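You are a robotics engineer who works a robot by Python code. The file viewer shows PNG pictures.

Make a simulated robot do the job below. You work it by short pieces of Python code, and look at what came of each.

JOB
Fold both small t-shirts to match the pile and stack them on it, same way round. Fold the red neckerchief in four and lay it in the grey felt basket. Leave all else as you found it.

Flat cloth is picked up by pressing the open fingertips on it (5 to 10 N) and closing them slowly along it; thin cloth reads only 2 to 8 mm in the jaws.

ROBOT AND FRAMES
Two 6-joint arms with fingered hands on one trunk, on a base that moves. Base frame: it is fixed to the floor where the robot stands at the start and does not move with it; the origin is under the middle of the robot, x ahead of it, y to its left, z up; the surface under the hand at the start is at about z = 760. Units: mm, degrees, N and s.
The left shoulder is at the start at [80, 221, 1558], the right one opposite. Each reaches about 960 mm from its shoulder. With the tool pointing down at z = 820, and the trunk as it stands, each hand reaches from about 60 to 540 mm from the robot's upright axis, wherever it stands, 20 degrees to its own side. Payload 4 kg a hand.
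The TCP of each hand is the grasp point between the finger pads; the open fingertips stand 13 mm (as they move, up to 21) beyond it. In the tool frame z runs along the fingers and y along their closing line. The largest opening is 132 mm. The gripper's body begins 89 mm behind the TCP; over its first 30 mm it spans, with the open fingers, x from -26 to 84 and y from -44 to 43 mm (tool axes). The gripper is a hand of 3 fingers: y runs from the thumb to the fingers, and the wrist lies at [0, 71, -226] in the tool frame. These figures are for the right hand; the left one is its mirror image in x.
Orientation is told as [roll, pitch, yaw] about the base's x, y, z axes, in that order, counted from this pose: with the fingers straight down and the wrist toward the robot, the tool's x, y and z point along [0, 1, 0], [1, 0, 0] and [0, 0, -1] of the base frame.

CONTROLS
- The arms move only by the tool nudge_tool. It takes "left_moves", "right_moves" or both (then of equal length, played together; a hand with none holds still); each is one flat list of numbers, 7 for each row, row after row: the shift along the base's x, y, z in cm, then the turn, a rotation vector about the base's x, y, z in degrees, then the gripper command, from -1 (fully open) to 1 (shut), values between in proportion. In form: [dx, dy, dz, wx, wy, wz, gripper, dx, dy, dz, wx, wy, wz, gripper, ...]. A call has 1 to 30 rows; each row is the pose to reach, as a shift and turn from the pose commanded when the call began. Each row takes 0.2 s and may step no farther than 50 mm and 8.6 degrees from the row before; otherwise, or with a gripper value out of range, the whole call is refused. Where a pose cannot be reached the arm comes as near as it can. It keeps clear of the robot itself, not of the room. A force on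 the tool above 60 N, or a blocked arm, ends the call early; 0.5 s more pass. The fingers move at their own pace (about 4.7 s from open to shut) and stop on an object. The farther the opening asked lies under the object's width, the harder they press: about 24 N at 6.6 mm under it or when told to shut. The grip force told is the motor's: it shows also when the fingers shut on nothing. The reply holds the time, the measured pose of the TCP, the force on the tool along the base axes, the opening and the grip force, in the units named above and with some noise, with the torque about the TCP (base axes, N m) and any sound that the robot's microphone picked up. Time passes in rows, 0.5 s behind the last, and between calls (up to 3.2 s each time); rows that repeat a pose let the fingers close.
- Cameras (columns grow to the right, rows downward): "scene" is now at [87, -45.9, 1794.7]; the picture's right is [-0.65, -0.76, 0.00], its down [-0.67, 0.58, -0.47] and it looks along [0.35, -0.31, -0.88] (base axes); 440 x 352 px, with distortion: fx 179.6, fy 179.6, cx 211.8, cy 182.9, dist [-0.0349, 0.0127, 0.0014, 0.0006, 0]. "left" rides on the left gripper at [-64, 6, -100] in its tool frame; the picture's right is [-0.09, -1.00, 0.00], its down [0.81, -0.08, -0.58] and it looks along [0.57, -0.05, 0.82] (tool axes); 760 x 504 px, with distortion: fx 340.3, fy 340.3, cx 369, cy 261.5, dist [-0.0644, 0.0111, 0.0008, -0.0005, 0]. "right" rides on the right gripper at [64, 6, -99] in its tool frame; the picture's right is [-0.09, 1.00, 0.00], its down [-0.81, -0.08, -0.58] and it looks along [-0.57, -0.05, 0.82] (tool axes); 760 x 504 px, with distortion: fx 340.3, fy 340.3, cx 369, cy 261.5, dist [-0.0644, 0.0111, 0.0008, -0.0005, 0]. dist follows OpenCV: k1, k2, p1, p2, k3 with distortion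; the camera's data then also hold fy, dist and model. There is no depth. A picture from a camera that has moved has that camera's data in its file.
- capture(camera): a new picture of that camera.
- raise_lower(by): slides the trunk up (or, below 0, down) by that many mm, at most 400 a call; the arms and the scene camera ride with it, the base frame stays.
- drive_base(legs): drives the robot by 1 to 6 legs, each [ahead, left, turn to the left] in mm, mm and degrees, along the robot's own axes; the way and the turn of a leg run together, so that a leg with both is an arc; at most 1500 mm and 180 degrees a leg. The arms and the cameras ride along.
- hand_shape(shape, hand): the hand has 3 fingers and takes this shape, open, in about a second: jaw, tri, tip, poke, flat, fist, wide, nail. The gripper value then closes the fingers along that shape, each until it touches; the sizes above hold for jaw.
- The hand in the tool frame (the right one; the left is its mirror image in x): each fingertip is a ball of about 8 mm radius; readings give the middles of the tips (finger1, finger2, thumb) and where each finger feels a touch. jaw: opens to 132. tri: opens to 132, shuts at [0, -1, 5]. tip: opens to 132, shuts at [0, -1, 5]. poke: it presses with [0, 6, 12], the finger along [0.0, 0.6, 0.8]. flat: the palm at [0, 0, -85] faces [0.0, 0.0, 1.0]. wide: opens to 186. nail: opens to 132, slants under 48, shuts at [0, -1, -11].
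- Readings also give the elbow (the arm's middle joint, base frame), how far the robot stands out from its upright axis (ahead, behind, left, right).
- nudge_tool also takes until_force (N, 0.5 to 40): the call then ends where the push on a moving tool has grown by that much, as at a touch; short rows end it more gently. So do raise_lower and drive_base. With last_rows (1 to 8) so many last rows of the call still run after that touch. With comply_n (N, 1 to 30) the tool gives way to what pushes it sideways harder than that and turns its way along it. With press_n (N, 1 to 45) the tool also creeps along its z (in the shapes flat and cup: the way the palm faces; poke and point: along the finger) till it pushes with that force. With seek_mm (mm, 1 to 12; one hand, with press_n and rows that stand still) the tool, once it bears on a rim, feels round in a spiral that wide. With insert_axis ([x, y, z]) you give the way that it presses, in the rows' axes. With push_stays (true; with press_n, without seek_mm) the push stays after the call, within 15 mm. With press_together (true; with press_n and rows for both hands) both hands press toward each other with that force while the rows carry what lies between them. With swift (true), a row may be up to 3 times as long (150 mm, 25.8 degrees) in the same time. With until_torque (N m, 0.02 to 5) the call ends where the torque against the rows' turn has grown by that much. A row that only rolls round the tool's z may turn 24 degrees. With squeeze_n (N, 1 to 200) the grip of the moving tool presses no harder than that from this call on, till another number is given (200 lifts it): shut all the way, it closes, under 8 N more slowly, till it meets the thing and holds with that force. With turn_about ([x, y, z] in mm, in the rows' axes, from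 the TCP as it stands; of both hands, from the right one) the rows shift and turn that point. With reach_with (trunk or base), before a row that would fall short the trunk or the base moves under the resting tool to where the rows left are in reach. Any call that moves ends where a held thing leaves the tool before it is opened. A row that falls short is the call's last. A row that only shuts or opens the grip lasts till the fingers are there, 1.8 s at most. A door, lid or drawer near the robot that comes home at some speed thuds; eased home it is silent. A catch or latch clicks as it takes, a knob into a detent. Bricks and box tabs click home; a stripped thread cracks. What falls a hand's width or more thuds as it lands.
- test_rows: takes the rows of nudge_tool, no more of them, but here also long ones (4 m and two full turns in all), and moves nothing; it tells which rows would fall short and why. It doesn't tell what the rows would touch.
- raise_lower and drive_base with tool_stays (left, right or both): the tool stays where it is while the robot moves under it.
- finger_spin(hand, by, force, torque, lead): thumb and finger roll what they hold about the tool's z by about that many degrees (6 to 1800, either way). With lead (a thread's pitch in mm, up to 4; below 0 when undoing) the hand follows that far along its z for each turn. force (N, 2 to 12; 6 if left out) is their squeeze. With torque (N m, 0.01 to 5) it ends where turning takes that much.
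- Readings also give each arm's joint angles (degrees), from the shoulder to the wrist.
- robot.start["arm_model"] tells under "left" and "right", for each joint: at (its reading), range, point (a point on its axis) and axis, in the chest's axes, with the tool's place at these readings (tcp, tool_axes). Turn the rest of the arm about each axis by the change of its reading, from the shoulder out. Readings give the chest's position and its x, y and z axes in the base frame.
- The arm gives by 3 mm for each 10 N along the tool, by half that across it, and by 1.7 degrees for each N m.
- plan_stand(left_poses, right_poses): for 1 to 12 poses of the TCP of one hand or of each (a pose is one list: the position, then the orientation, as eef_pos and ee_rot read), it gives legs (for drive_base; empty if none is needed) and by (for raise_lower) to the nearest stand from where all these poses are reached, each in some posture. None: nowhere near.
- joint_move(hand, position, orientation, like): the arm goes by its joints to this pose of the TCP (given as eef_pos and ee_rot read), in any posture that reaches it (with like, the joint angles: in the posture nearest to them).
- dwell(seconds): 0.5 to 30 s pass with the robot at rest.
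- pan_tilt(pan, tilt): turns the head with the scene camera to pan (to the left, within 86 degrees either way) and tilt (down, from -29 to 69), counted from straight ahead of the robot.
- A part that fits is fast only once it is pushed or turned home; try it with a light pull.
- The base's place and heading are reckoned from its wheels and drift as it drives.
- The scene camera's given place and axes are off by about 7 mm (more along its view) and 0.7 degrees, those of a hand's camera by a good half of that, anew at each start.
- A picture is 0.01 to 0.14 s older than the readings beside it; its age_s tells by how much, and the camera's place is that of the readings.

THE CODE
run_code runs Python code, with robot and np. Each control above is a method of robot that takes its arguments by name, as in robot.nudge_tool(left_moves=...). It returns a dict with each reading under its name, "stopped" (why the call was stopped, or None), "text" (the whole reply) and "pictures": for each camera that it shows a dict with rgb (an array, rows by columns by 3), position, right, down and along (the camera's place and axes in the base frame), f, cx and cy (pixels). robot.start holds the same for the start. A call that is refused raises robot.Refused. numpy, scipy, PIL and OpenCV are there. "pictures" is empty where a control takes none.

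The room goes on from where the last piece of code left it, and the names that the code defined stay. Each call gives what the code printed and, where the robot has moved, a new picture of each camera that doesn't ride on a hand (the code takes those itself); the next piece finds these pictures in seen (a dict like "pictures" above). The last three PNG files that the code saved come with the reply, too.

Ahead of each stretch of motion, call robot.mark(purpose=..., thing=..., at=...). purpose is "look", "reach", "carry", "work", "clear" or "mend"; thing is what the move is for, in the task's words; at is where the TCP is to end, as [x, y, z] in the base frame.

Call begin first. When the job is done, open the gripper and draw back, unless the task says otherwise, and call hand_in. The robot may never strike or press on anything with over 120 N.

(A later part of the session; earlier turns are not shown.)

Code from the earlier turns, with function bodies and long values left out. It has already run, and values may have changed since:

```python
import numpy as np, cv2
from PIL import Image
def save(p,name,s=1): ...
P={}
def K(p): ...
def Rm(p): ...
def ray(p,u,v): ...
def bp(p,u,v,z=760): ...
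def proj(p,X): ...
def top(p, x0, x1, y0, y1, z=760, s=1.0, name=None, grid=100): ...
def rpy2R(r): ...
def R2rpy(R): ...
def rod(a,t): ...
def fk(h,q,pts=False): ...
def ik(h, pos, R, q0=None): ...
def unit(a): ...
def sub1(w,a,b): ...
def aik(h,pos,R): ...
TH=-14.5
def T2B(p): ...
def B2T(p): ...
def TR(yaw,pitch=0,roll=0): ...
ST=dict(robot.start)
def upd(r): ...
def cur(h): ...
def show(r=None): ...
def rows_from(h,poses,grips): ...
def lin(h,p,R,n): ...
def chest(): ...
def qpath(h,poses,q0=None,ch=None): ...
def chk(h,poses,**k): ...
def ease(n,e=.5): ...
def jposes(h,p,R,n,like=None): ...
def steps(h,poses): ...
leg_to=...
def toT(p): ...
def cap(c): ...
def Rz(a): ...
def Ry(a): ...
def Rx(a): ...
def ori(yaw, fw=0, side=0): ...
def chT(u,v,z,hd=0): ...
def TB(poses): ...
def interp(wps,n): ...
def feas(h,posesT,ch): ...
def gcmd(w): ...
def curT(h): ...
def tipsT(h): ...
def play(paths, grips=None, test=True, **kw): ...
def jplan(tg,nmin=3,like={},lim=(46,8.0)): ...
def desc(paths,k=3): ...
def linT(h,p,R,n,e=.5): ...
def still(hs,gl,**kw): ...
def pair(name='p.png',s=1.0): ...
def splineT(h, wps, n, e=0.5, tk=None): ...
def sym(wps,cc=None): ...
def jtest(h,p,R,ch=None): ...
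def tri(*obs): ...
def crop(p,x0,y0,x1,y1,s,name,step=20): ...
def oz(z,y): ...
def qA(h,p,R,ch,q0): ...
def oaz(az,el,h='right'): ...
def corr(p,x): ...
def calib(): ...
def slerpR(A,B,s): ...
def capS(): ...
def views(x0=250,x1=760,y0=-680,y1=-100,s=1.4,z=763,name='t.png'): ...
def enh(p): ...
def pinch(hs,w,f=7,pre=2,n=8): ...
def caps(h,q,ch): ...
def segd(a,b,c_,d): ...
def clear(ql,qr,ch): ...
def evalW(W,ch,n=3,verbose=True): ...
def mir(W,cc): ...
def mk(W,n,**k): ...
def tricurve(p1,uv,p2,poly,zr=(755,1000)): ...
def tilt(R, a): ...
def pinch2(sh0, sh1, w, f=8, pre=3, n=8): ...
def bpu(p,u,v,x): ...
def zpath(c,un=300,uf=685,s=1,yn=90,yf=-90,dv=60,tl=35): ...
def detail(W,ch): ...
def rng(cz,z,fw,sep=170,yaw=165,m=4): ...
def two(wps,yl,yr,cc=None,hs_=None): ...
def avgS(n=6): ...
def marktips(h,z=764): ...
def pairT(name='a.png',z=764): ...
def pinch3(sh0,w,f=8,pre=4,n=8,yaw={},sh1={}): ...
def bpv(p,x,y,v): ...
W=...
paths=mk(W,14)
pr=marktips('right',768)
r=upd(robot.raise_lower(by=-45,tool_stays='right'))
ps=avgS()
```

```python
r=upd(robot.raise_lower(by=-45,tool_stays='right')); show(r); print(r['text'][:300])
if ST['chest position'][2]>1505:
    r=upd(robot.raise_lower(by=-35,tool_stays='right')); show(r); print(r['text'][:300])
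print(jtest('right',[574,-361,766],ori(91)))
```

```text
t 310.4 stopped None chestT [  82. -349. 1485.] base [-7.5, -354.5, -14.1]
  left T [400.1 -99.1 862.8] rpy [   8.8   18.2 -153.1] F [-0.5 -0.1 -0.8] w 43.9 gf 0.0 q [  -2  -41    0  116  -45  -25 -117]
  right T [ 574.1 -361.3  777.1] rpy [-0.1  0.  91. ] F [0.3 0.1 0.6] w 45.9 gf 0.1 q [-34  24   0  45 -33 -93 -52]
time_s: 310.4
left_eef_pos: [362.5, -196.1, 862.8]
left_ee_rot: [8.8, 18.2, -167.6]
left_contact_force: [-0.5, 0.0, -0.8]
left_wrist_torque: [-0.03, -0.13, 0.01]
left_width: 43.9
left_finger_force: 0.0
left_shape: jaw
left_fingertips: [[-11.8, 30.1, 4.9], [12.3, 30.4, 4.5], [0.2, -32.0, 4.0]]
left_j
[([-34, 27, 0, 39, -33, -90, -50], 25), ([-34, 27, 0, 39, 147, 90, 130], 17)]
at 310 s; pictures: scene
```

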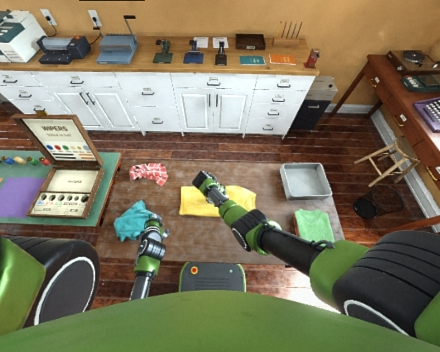

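```python
pinch3({'right':[0,0,0]},46,pre=3)
save(cap('right'),'a.png',1.5); ps=avgS(); top(ps,350,800,-680,-80,z=772,s=1.8,name='b.png',grid=50); save(cap('left'),'c.png',1.2)
```

```text
t 315.4 stopped None chestT [  81. -348. 1485.] base [-7.4, -354.5, -14.1]
  left T [399.5 -98.8 863.1] rpy [   8.7   18.2 -153.2] F [-0.6 -0.7 -0.7] w 43.9 gf 0.1 q [  -2  -41    0  116  -46  -25 -117]
  right T [ 575.1 -359.7  772.9] rpy [-0.2 -0.2 91.2] F [-1.1  1.2  8.9] w 8.2 gf 24.0 q [-34  25   0  43 -33 -92 -51]
right [[11.7, 6.1, 2.2], [-11.5, 6.5, 2.0], [0.5, -6.0, 1.8]]
at 315 s; pictures: scene, a.png, b.png, c.png
```

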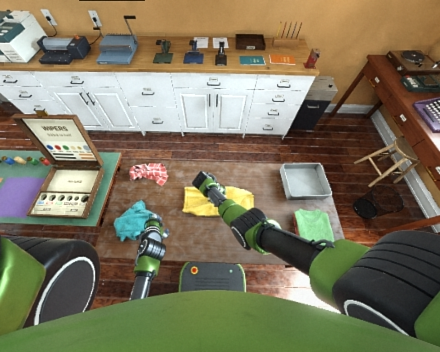

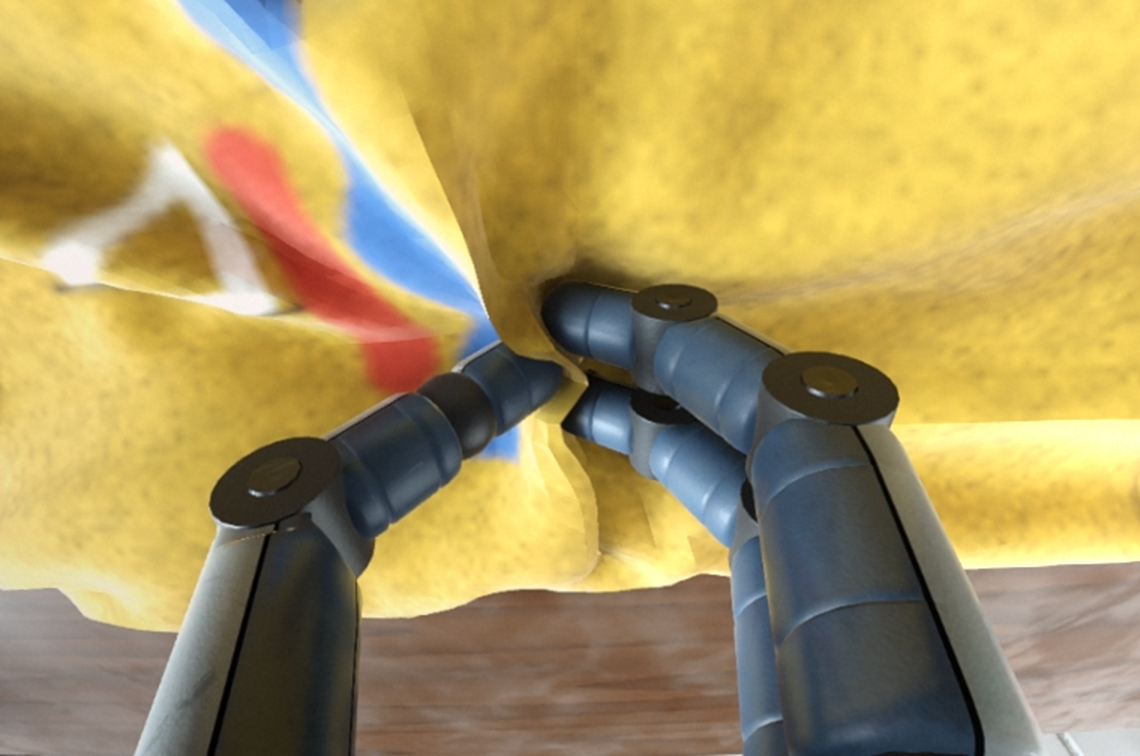

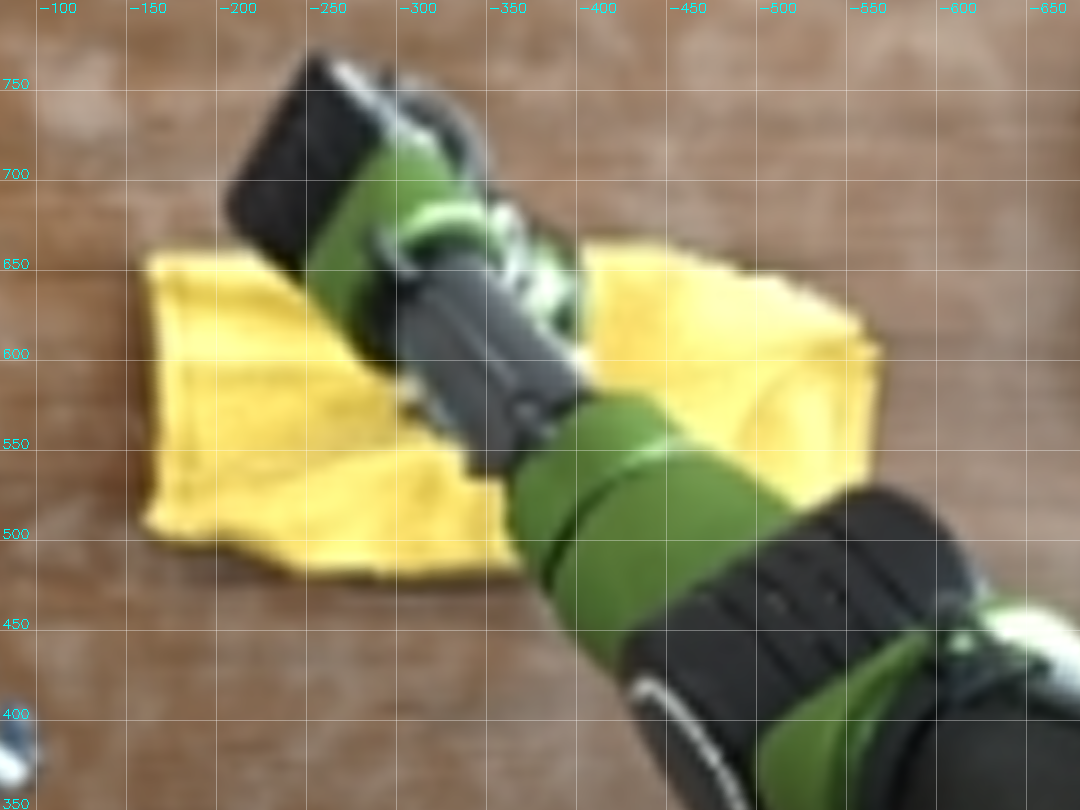

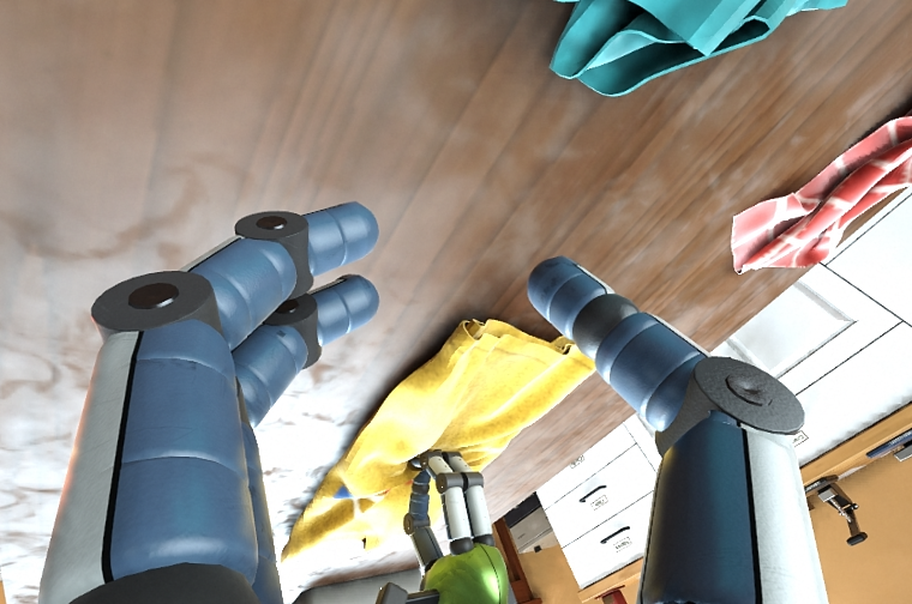

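```python
robot.mark(purpose='work',thing='yellow t-shirt (lift by the middle to fold it in half)',at=T2B([574,-360,1020]).tolist())
r=play({'right':linT('right',[574,-360,870],ori(92),7)}); show(r)
pair('a.png'); ps=avgS(); top(ps,350,800,-680,-80,z=772,s=1.8,name='b.png',grid=50); crop(P['left'],200,200,560,504,3,'c.png')
```

```text
t 317.2 stopped None chestT [  82. -349. 1485.] base [-7.5, -354.5, -14.1]
  left T [400.1 -99.1 862.8] rpy [   8.7   18.2 -153.2] F [-0.4 -0.8 -1. ] w 43.9 gf 0.1 q [  -2  -41    0  116  -46  -25 -117]
  right T [ 573.3 -361.6  866.3] rpy [-0.1 -0.2 91.6] F [-0.2 -0.1 -0.5] w 7.6 gf 24.1 q [ -34   18    0   70  -35 -109  -63]
at 317 s; pictures: scene, a.png, b.png, c.png
```

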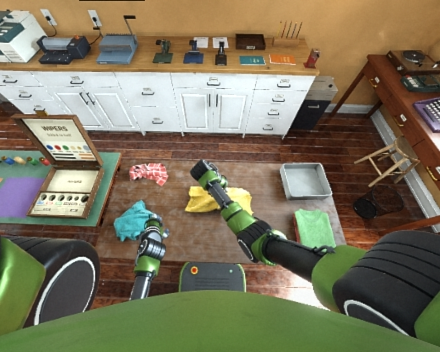

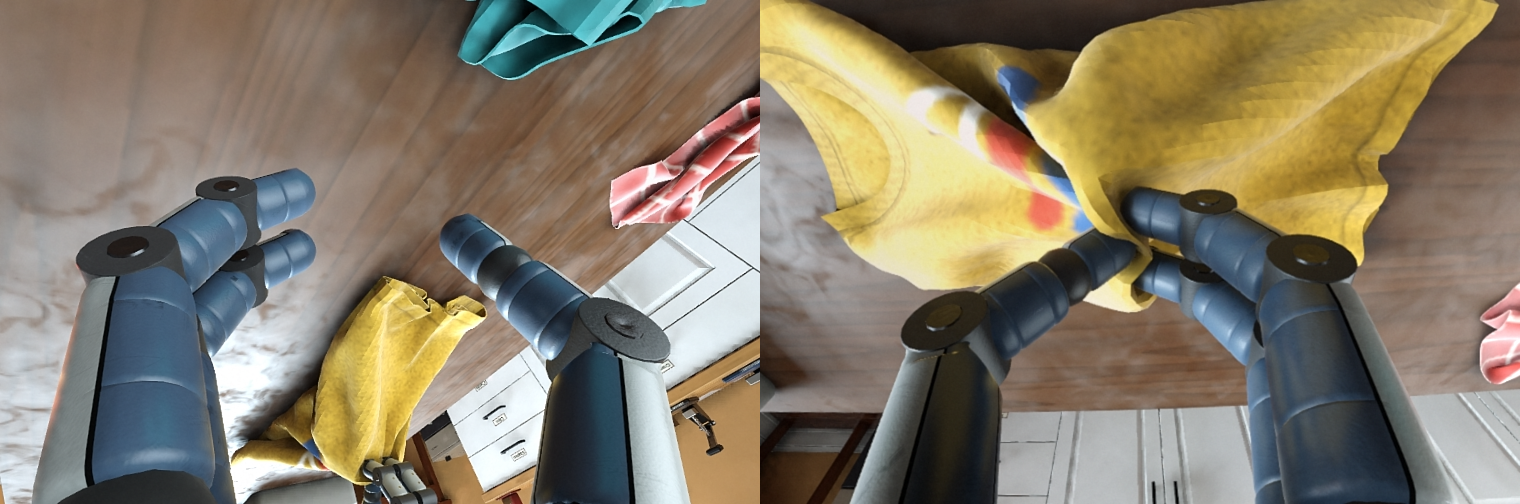

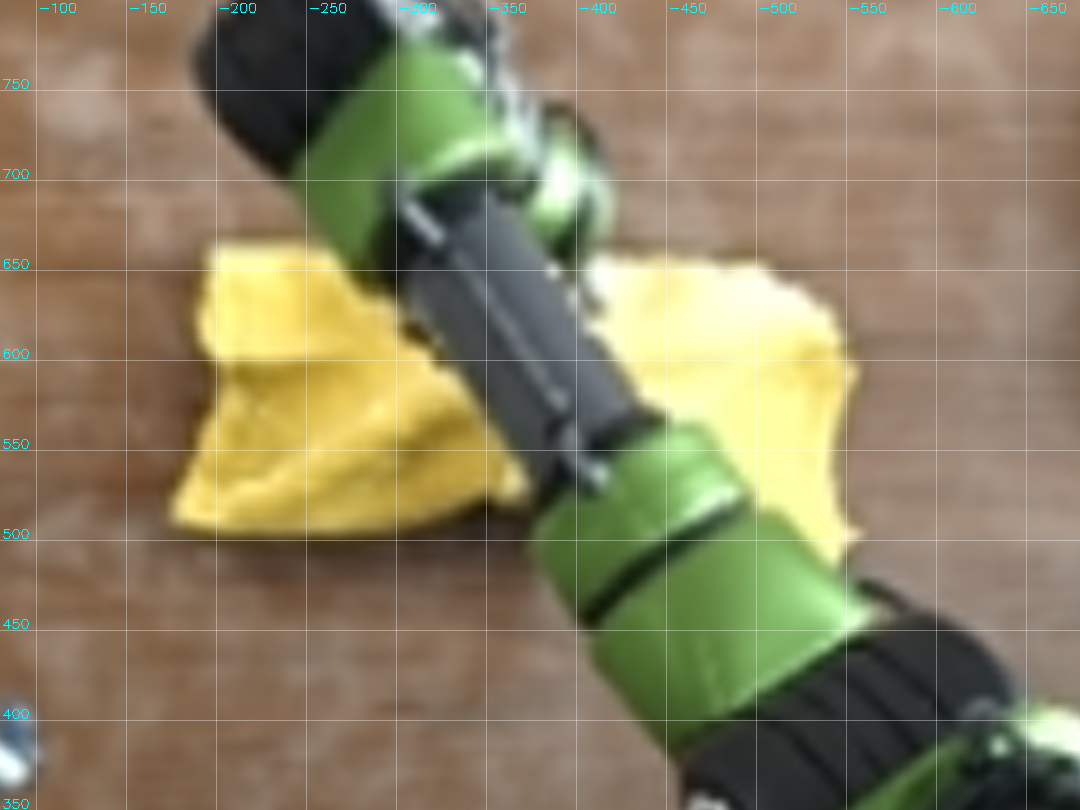

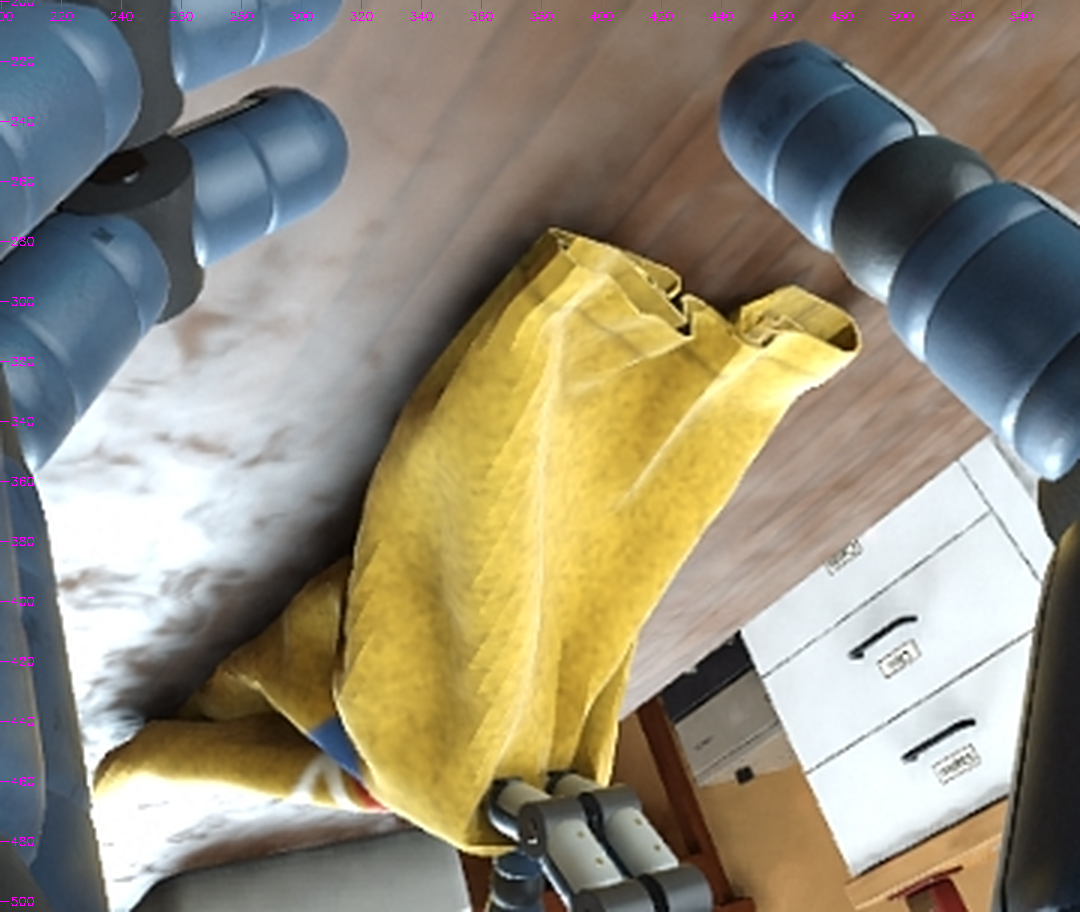

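```python
robot.mark(purpose='mend',thing='yellow t-shirt (set the strip back flat)',at=T2B([574,-361,776]).tolist())
r=play({'right':linT('right',[574,-361,777],ori(91),8)}); show(r)
pair('a.png'); ps=avgS(); top(ps,350,800,-680,-80,z=772,s=1.8,name='b.png',grid=50)
```

```text
t 319.5 stopped None chestT [  82. -349. 1485.] base [-7.5, -354.5, -14.1]
  left T [400.  -99.  862.8] rpy [   8.7   18.2 -153.2] F [-0.4 -0.6 -0.5] w 43.9 gf 0.0 q [  -2  -41    0  116  -46  -25 -117]
  right T [ 573.2 -361.2  777.9] rpy [ 0.2  0.1 91.1] F [ 0.3 -0.4  2. ] w 7.6 gf 24.1 q [-34  24   0  45 -33 -94 -52]
at 320 s; pictures: scene, a.png, b.png
```

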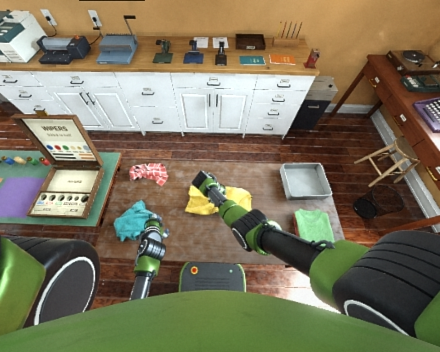

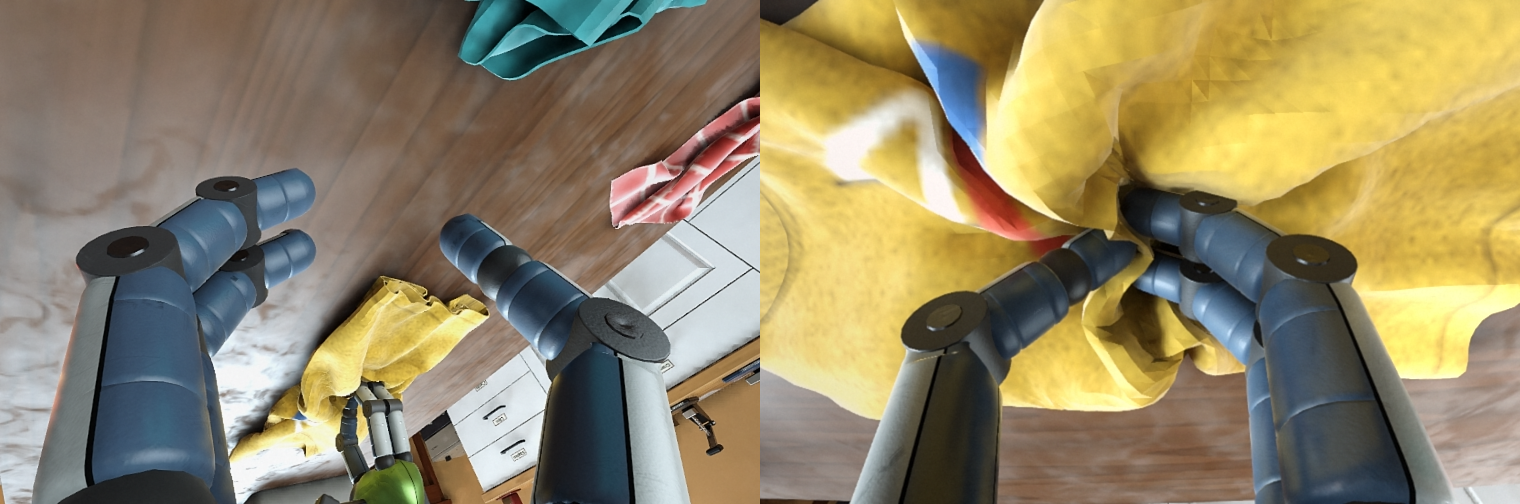

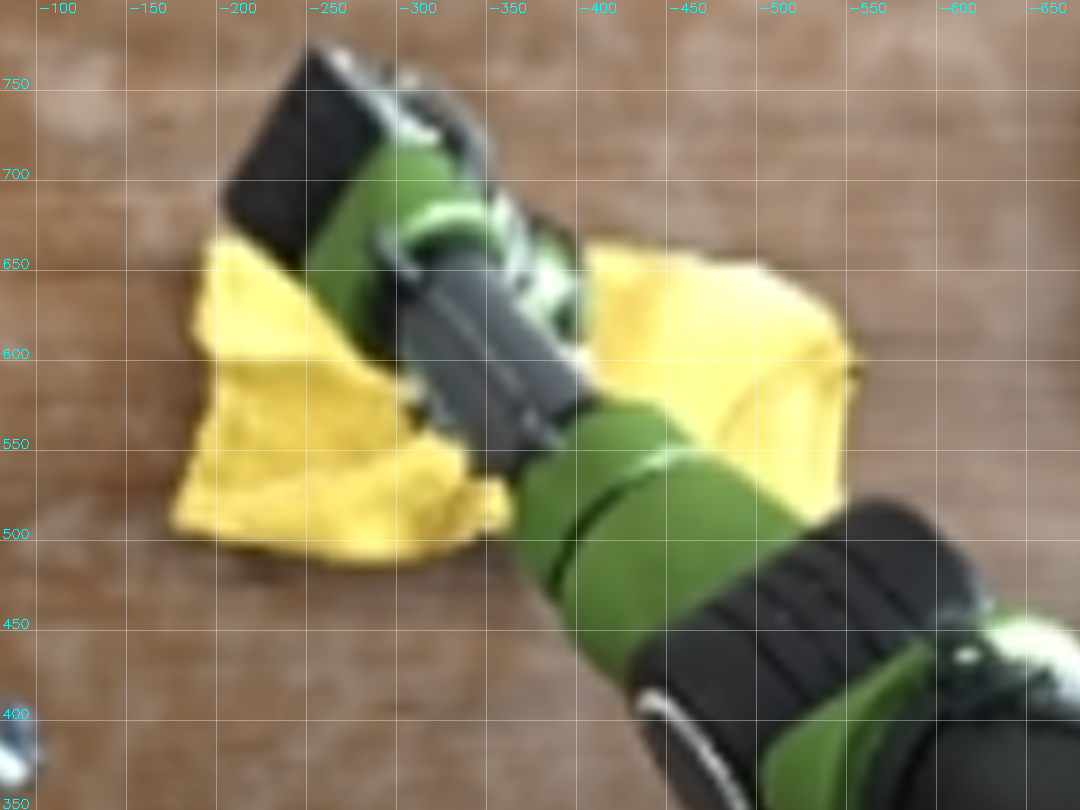

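```python
robot.mark(purpose='mend',thing='yellow t-shirt (near corners of the strip)',at=T2B([520,-520,845]).tolist())
r=still(['right'],[gcmd(20),gcmd(34),gcmd(44)])
W={'right':[([574,-365,840],(97,0,0)),([550,-450,875],(135,0,0)),([520,-520,845],(170,0,0))],
   'left':[([420,-110,875],(-156,16,0)),([480,-160,875],(-165,8,0)),([535,-200,845],(-172,0,0))]}
print(evalW(W,chest()))
paths=mk(W,12)
r=play(paths,{'left':gcmd(42),'right':gcmd(42)}); show(r)
pair('a.png'); views(420,740,-620,-140,1.65,770,name='t2.png')
```

```text
({'right': 13, 'left': 21}, 112)
right min margin 13 max step 9 end q [ -11.  -13.    0.  102.  -17.  -53. -152.]
left min margin 21 max step 4 end q [ -15.   -9.    0.   99.  -18.  -54. -151.]
  rows 15 steps [26.6  7.7]
t 325.8 stopped None chestT [  82. -350. 1485.] base [-7.5, -354.5, -14.1]
  left T [ 535.1 -201.   845.2] rpy [   0.2    0.  -172.1] F [-0.3 -0.1  0.3] w 42.2 gf 0.0 q [ -15  -10    0  100  -18  -54 -151]
  right T [ 521.1 -520.5  845.5] rpy [ -0.2   0.  169.8] F [0.  0.3 0.1] w 41.9 gf 0.0 q [ -12  -13    0  103  -18  -53 -152]
at 326 s; pictures: scene, a.png, t2.png
```

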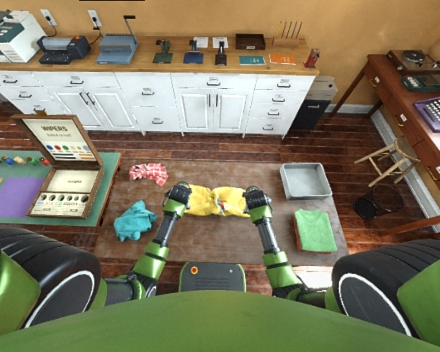

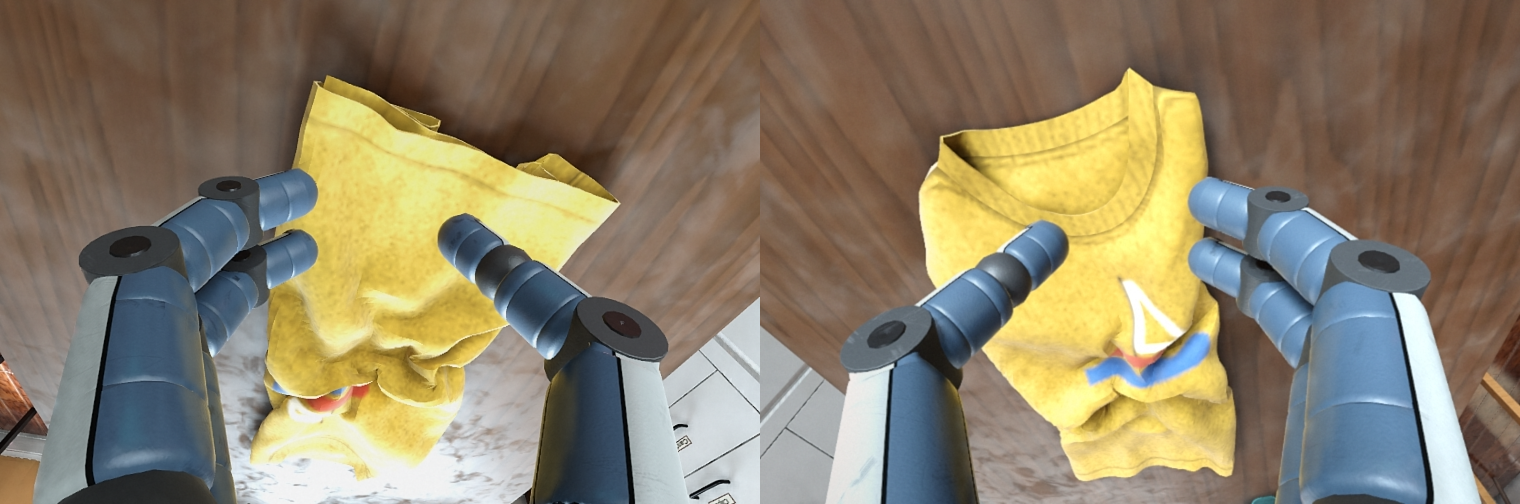

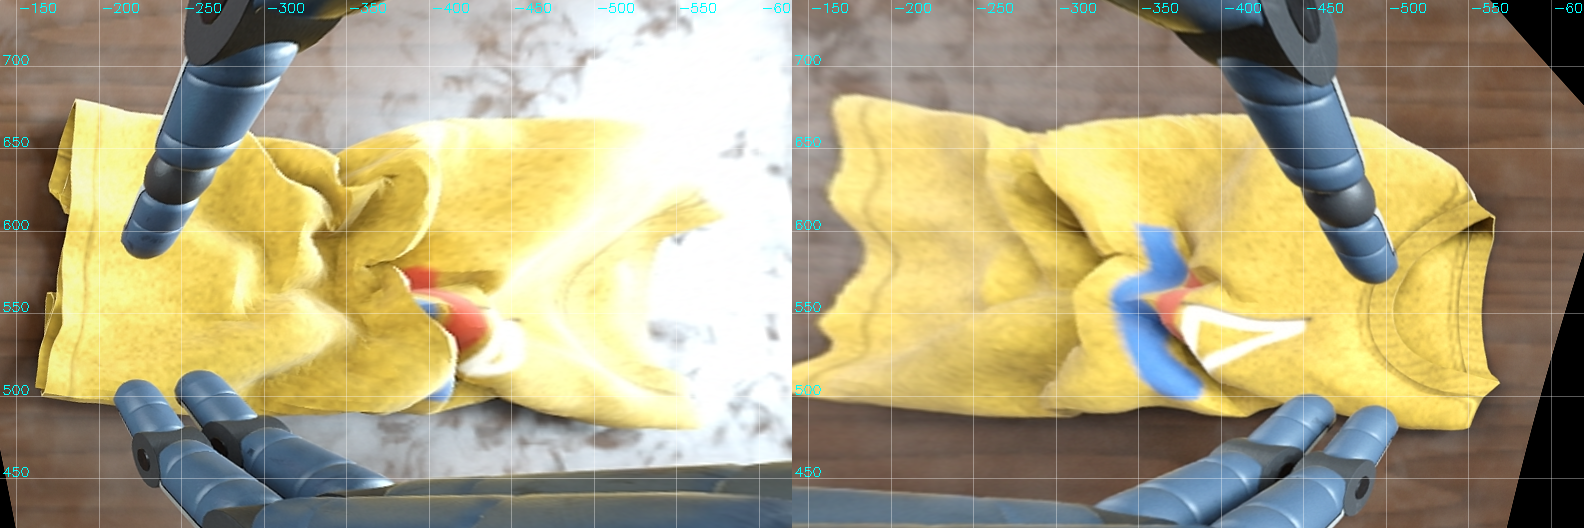

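```python
RL=tilt(ori(-178),1.5); RR=tilt(ori(176),1.5)
print(jtest('left',[532,-192,768],RL),jtest('right',[515,-514,768],RR))
paths={'left':linT('left',[532,-192,788],RL,5),'right':linT('right',[515,-514,790],RR,5)}
r=play(paths,{'left':gcmd(38),'right':gcmd(38)}); show(r); pairT(z=768)
```

```text
[([-12, -7, 0, 84, -14, -40, -158], 14), ([-12, -7, 0, 84, 166, 40, 22], -2)] [([-11, -10, 0, 87, -15, -41, -156], 16), ([-11, -10, 0, 87, 165, 41, 24], -1)]
t 327.3 stopped None chestT [  82. -350. 1485.] base [-7.5, -354.5, -14.1]
  left T [ 532.3 -191.7  788.1] rpy [   0.    -1.4 -178. ] F [ 0.  -0.8  0.7] w 38.0 gf 0.1 q [ -12   -8    0   89  -13  -44 -160]
  right T [ 514.5 -514.2  789.3] rpy [  0.2  -1.3 176.2] F [ 0.4 -0.3  0.5] w 37.6 gf 0.0 q [ -12  -12    0   92  -14  -44 -157]
at 327 s; pictures: scene, a.png
```

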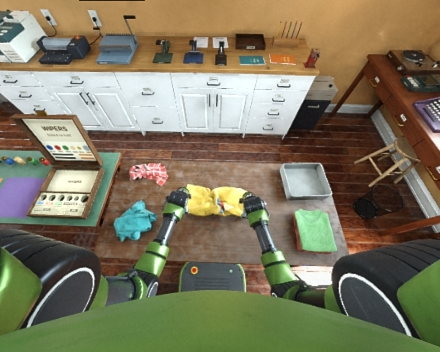

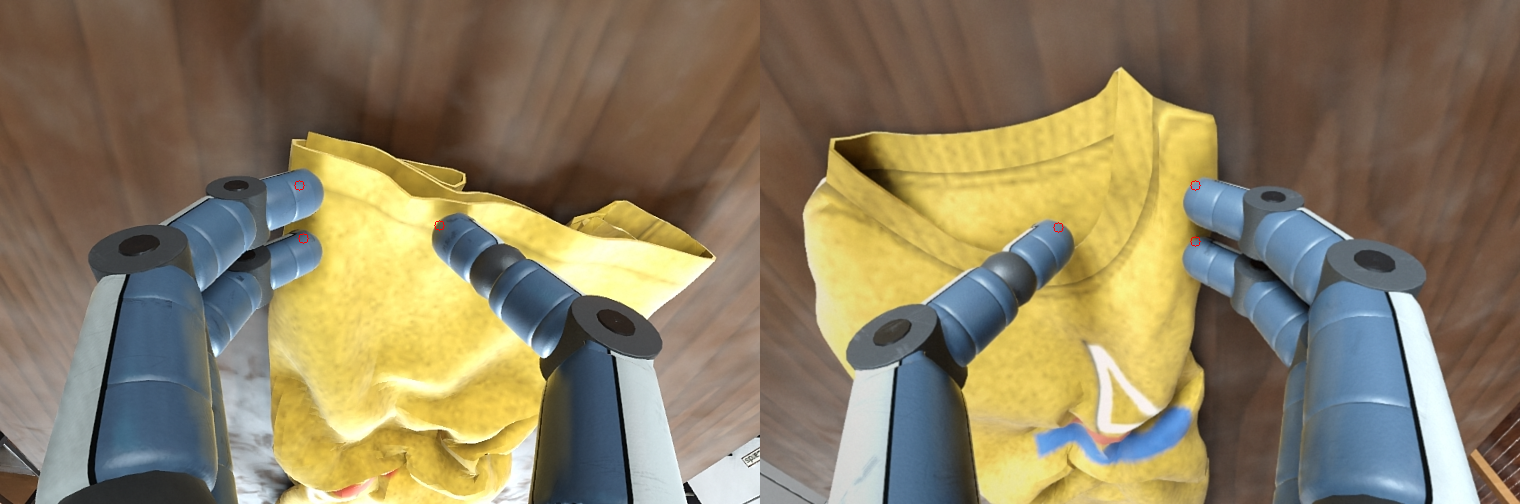

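```python
pinch3({'left':[1,0,0],'right':[3,5,0]},38,f=9,pre=5)
pair('a.png')
```

```text
t 332.6 stopped None chestT [  80. -350. 1485.] base [-7.5, -354.5, -14.1]
  left T [ 533.2 -192.4  773.6] rpy [ 1.00e-01 -1.00e+00 -1.78e+02] F [0.6 0.2 9.1] w 13.9 gf 23.8 q [ -12   -8    0   86  -14  -41 -158]
  right T [ 517.4 -509.   774.7] rpy [  0.2  -1.2 176.2] F [-0.6 -0.6  8.6] w 13.2 gf 24.0 q [ -13  -10    0   88  -16  -42 -155]
left [[-12.3, 10.8, 3.2], [12.2, 10.6, 3.2], [-0.7, -9.9, 1.1]]
right [[11.7, 10.1, 3.0], [-12.0, 11.9, 3.8], [-0.4, -8.9, 1.0]]
at 333 s; pictures: scene, a.png
```

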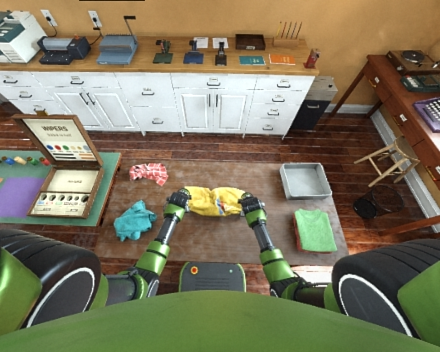

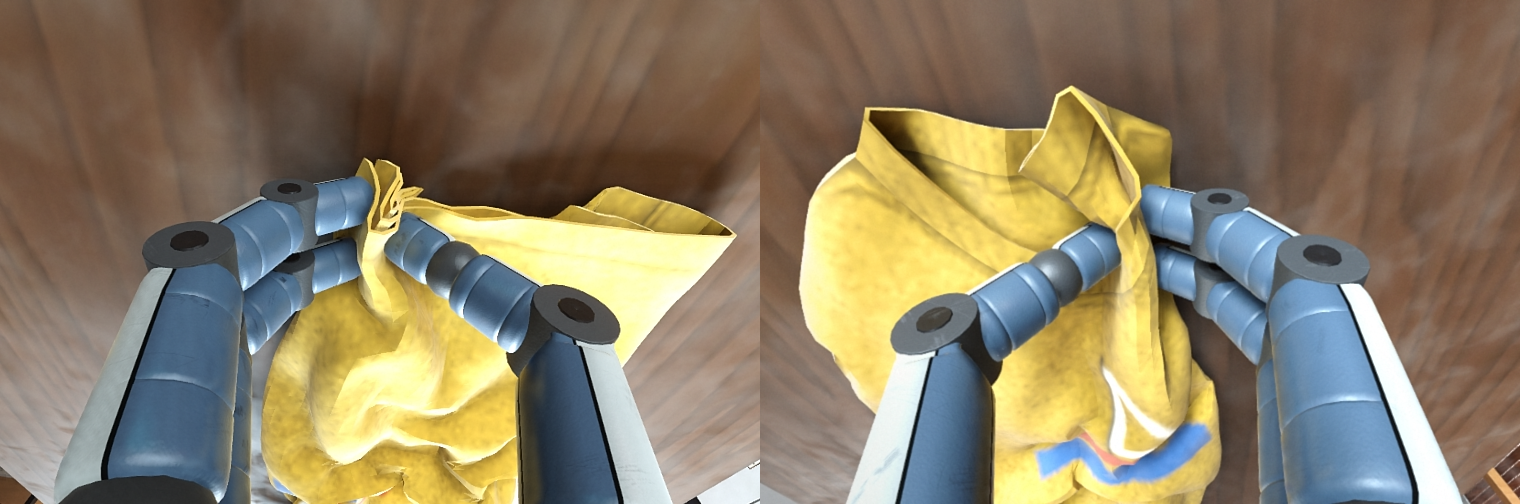

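```python
def base_T():
    x,y,hd=ST['robot x, y, heading']; p=B2T(np.array([x,y,0.])); return p[0],p[1],hd-TH
def loc(d,l,z,yaw,fw=0,side=0,b=None):
    u,v,hd=b or base_T(); Rh=Rz(hd)
    return (np.array([u,v,0])+Rh@np.array([d,l,z],float),Rh@ori(yaw,fw,side))
def twoL(wps,hs,yl,yr,l0=0,b=None,side=0):
    f=lambda y,i:(y[i] if not np.isscalar(y) else y)
    return {'left':[loc(p[0],l0+f(hs,i),p[1],f(yl,i),p[2],-f(side,i),b) for i,p in enumerate(wps)],'right':[loc(p[0],l0-f(hs,i),p[1],f(yr,i),p[2],f(side,i),b) for i,p in enumerate(wps)]}
def go(W,n,grips=None,mmin=2,tk=None,e=.5,**kw):
    paths=mk(W,n,tk=tk,e=e)
    for h in paths:
        o=qpath(h,paths[h])
        if min(x[1] for x in o)<mmin or max(x[2] for x in o)>35: raise RuntimeError('margin '+h)
    if grips:
        m=len(next(iter(paths.values())))
        grips={h:(list(np.interp(np.arange(1,m+1)/m,np.linspace(0,1,len(g)),g)) if not np.isscalar(g) else g) for h,g in grips.items()}
    r=play(paths,grips,**kw); show(r); return r
print(base_T())
hs=179
W=twoL([(445,830,5),(440,960,28),(385,1100,55)],[172,178,hs],[-176,-172,-168],[174,171,167])
print(evalW(W,chest()))
robot.mark(purpose='mend',thing='yellow t-shirt (hang the strip straight)',at=T2B(W['right'][-1][0]).tolist())
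r=go(W,14)
pair('a.png'); ps=avgS(); crop(ps,130,140,300,280,6,'s.png')
```

```text
(np.float64(81.49860413446366), np.float64(-345.0861885444475), 0.40000000000000036)
({'left': 9, 'right': 9}, 181)
left min margin 9 max step 12 end q [-32. -46.   0. 138. -94. -39. -79.]
right min margin 9 max step 11 end q [-36. -45.   0. 138. -93. -44. -79.]
  rows 14 steps [28.5  5.6]
t 336.0 stopped None chestT [  80. -350. 1485.] base [-7.5, -354.5, -14.1]
  left T [ 463.7 -163.4 1098.1] rpy [  16.7   52.9 -159.1] F [-0.7 -3.3 -3. ] w 12.2 gf 24.6 q [-33 -47   0 138 -94 -41 -78]
  right T [ 466.4 -520.9 1097.7] rpy [-17.8  52.7 158.8] F [-2.  -1.8 -1.5] w 12.2 gf 24.1 q [-37 -46   0 138 -93 -45 -79]
at 337 s; pictures: scene, a.png, s.png
```

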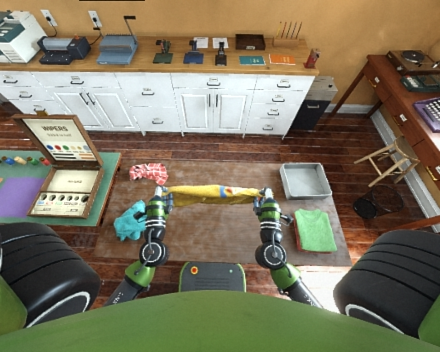

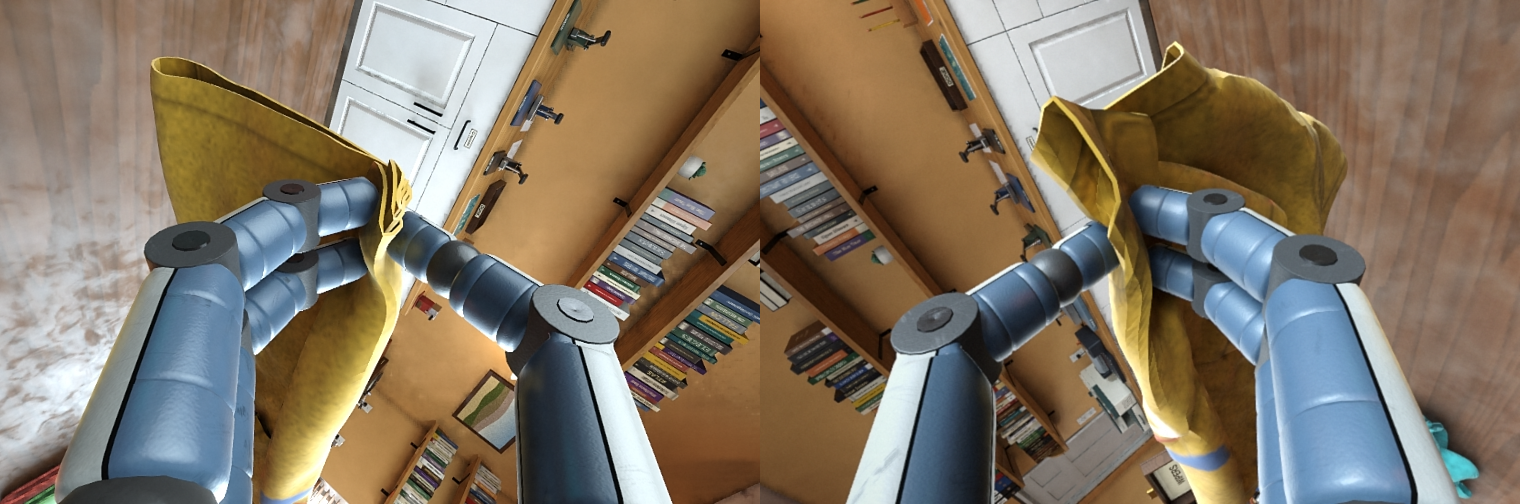

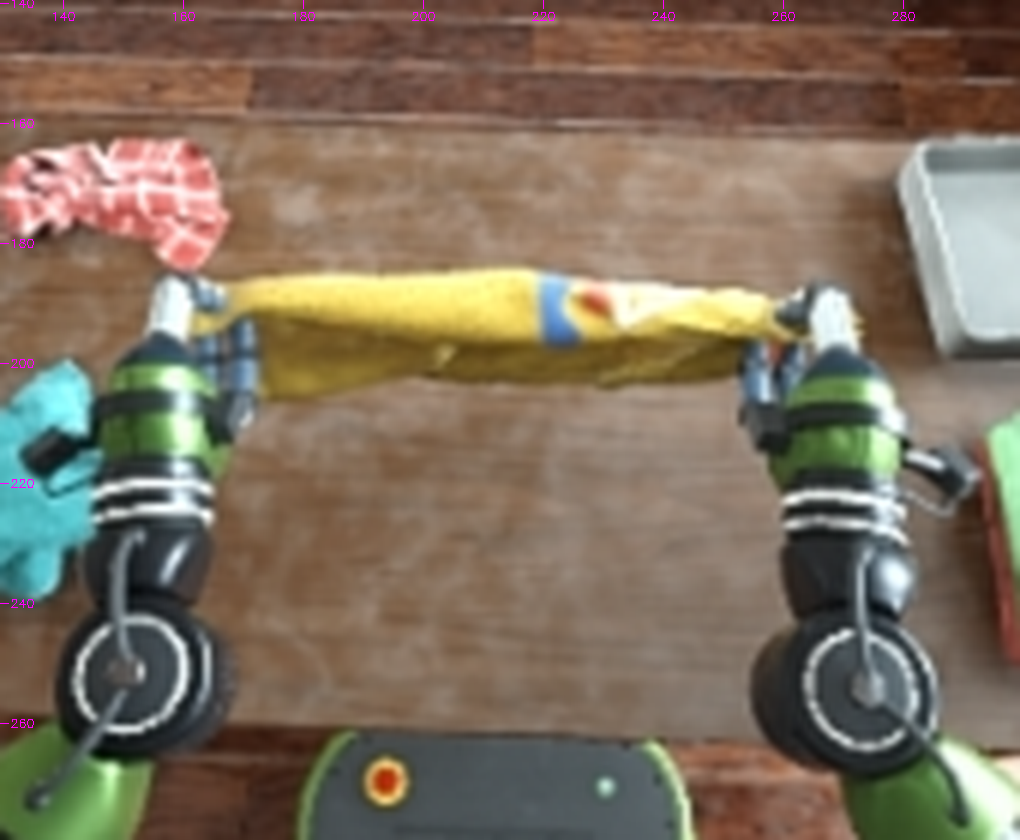

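```python
bL=(75,-725,42)
Wl=twoL([(440,1062,50),(545,965,40),(642,876,32),(610,838,30),(575,806,28),(543,786,25)],hs,[-169,-171,-173,-174,-175,-176],[167,168,169,170,171,172],b=bL)
ch=chT(bL[0],bL[1],1485,bL[2]); print(evalW(Wl,ch)); 
for h in Wl: print(h,[p.round() for p,R in Wl[h]])
robot.mark(purpose='carry',thing='yellow t-shirt (to lay it slantwise)',at=T2B(loc(385,-hs,1100,0,b=bL)[0]).tolist())
leg=leg_to(bL[:2],TH+bL[2]); print(leg)
r=upd(robot.drive_base(legs=[leg])); show(r); print(base_T())
ps=avgS(); save(ps,'s.png',3)
```

```text
({'left': 16, 'right': 16}, 198)
left [array([ 282., -298., 1062.]), array([ 360., -227.,  965.]), array([ 432., -162.,  876.]), array([ 409., -184.,  838.]), array([ 383., -207.,  806.]), array([ 359., -229.,  786.])]
right [array([ 522., -564., 1062.]), array([ 600., -493.,  965.]), array([ 672., -428.,  876.]), array([ 648., -450.,  838.]), array([ 622., -473.,  806.]), array([ 598., -495.,  786.])]
[-146.64486003123815, -359.70156022121813, 41.6]
t 340.0 stopped None chestT [  69. -732. 1485.] base [-116.2, -727.6, 27.4]
  left T [ 233.9 -339.2 1096.6] rpy [  16.6   52.8 -117.7] F [ 1.6 -2.9 -2.9] w 11.9 gf 23.4 q [-33 -47   0 138 -94 -41 -78]
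  right T [ 472.4 -605.8 1097. ] rpy [ -17.6   52.7 -159.7] F [-0.1 -2.9 -1.4] w 11.9 gf 24.0 q [-37 -46   0 138 -93 -45 -79]
(np.float64(69.67773513807543), np.float64(-733.5183796102373), 41.9)
at 341 s; pictures: scene, s.png
```

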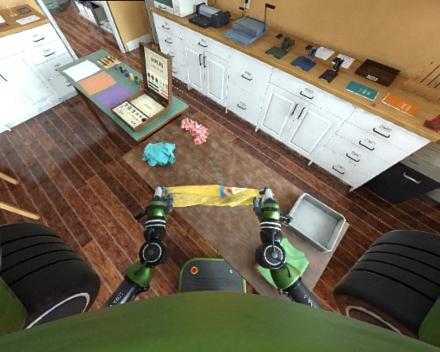

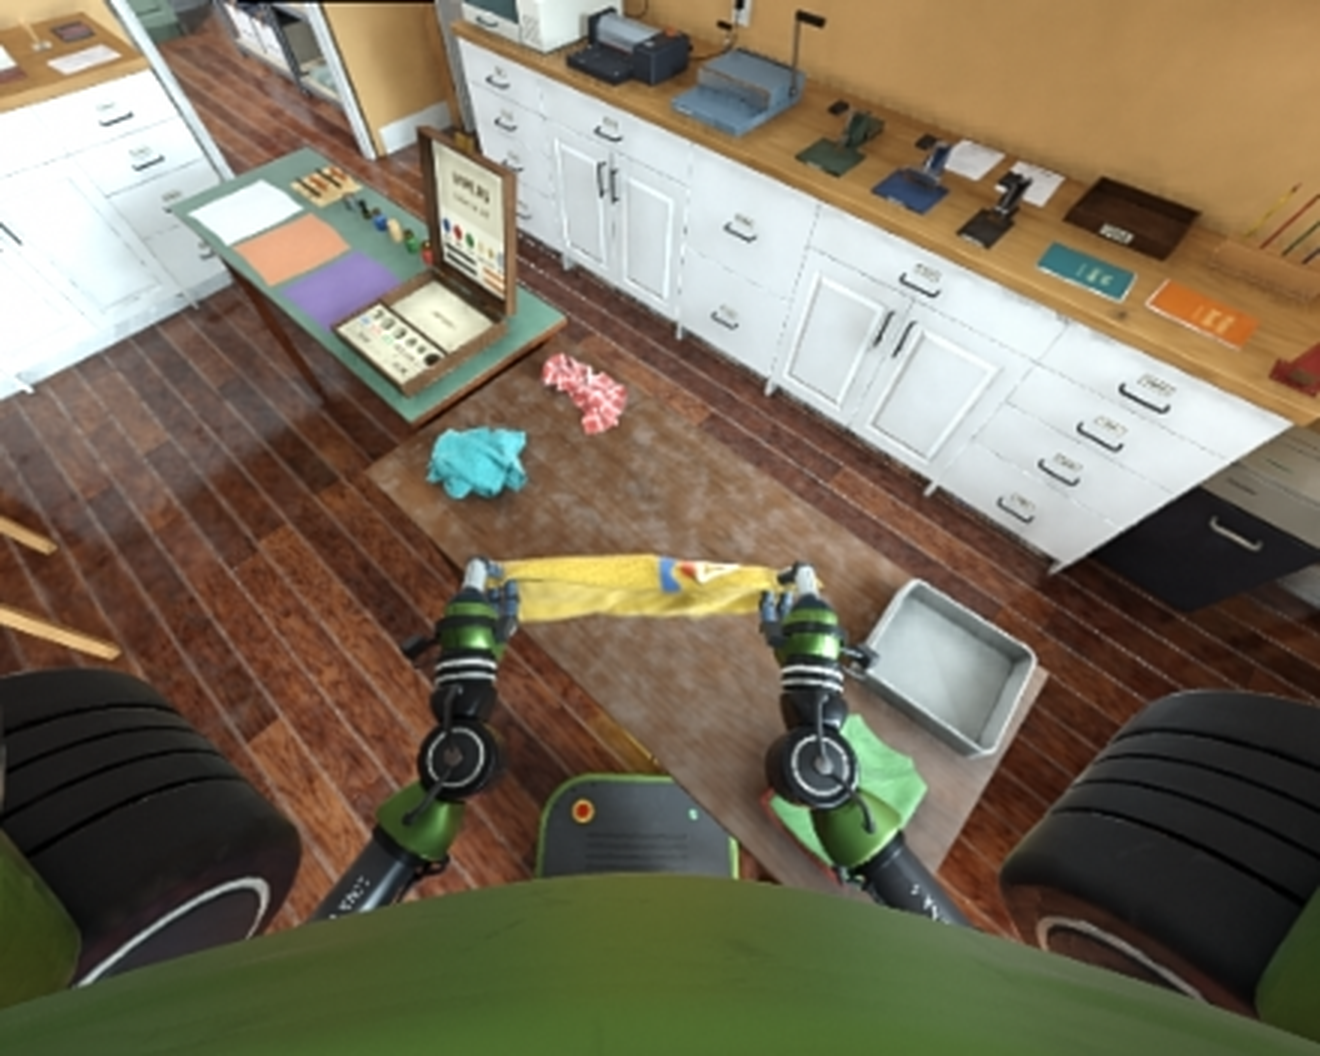

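```python
print([bp(ps,x/3,y/3,0).round() for x,y in [(55,548),(118,655)]])
W=twoL([(440,1062,50),(548,965,40),(650,876,32)],hs,[-169,-171,-173],[167,168,169])
robot.mark(purpose='work',thing='yellow t-shirt (lay the far flap on the table)',at=T2B(W['right'][-1][0]).tolist())
r=go(W,14)
def toL(p,b=None):
    u,v,hd=b or base_T(); Rh=Rz(hd).T; q=dict(p)
    q['position']=Rh@(np.array(p['position'],float)-[u,v,0])
    for k in ['right','down','along']: q[k]=Rh@np.array(p[k],float)
    return q
pair('a.png'); ps=avgS(); top(toL(ps),380,800,-300,300,z=765,s=1.8,name='b.png',grid=50)
```

```text
[array([-643., 1602.,    0.]), array([-659., 1001.,    0.])]
left min margin 10 max step 6 end q [  -7.    4.    0.   78.  -48.  -16. -126.]
right min margin 11 max step 6 end q [  -8.    4.    0.   78.  -53.  -18. -117.]
  rows 14 steps [30.9  2.1]
t 344.9 stopped None chestT [  73. -732. 1485.] base [-116.3, -727.9, 27.4]
  left T [ 435.4 -167.9  875.3] rpy [   4.4   31.7 -130.1] F [ 0.8 -2.9 -1.1] w 10.9 gf 23.7 q [  -7    3    0   80  -46  -16 -127]
  right T [ 675.1 -433.3  875.3] rpy [  -7.    31.3 -151.3] F [-1.4 -1.3 -1.1] w 11.2 gf 24.2 q [  -8    4    0   79  -53  -19 -117]
at 346 s; pictures: scene, a.png, b.png
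```

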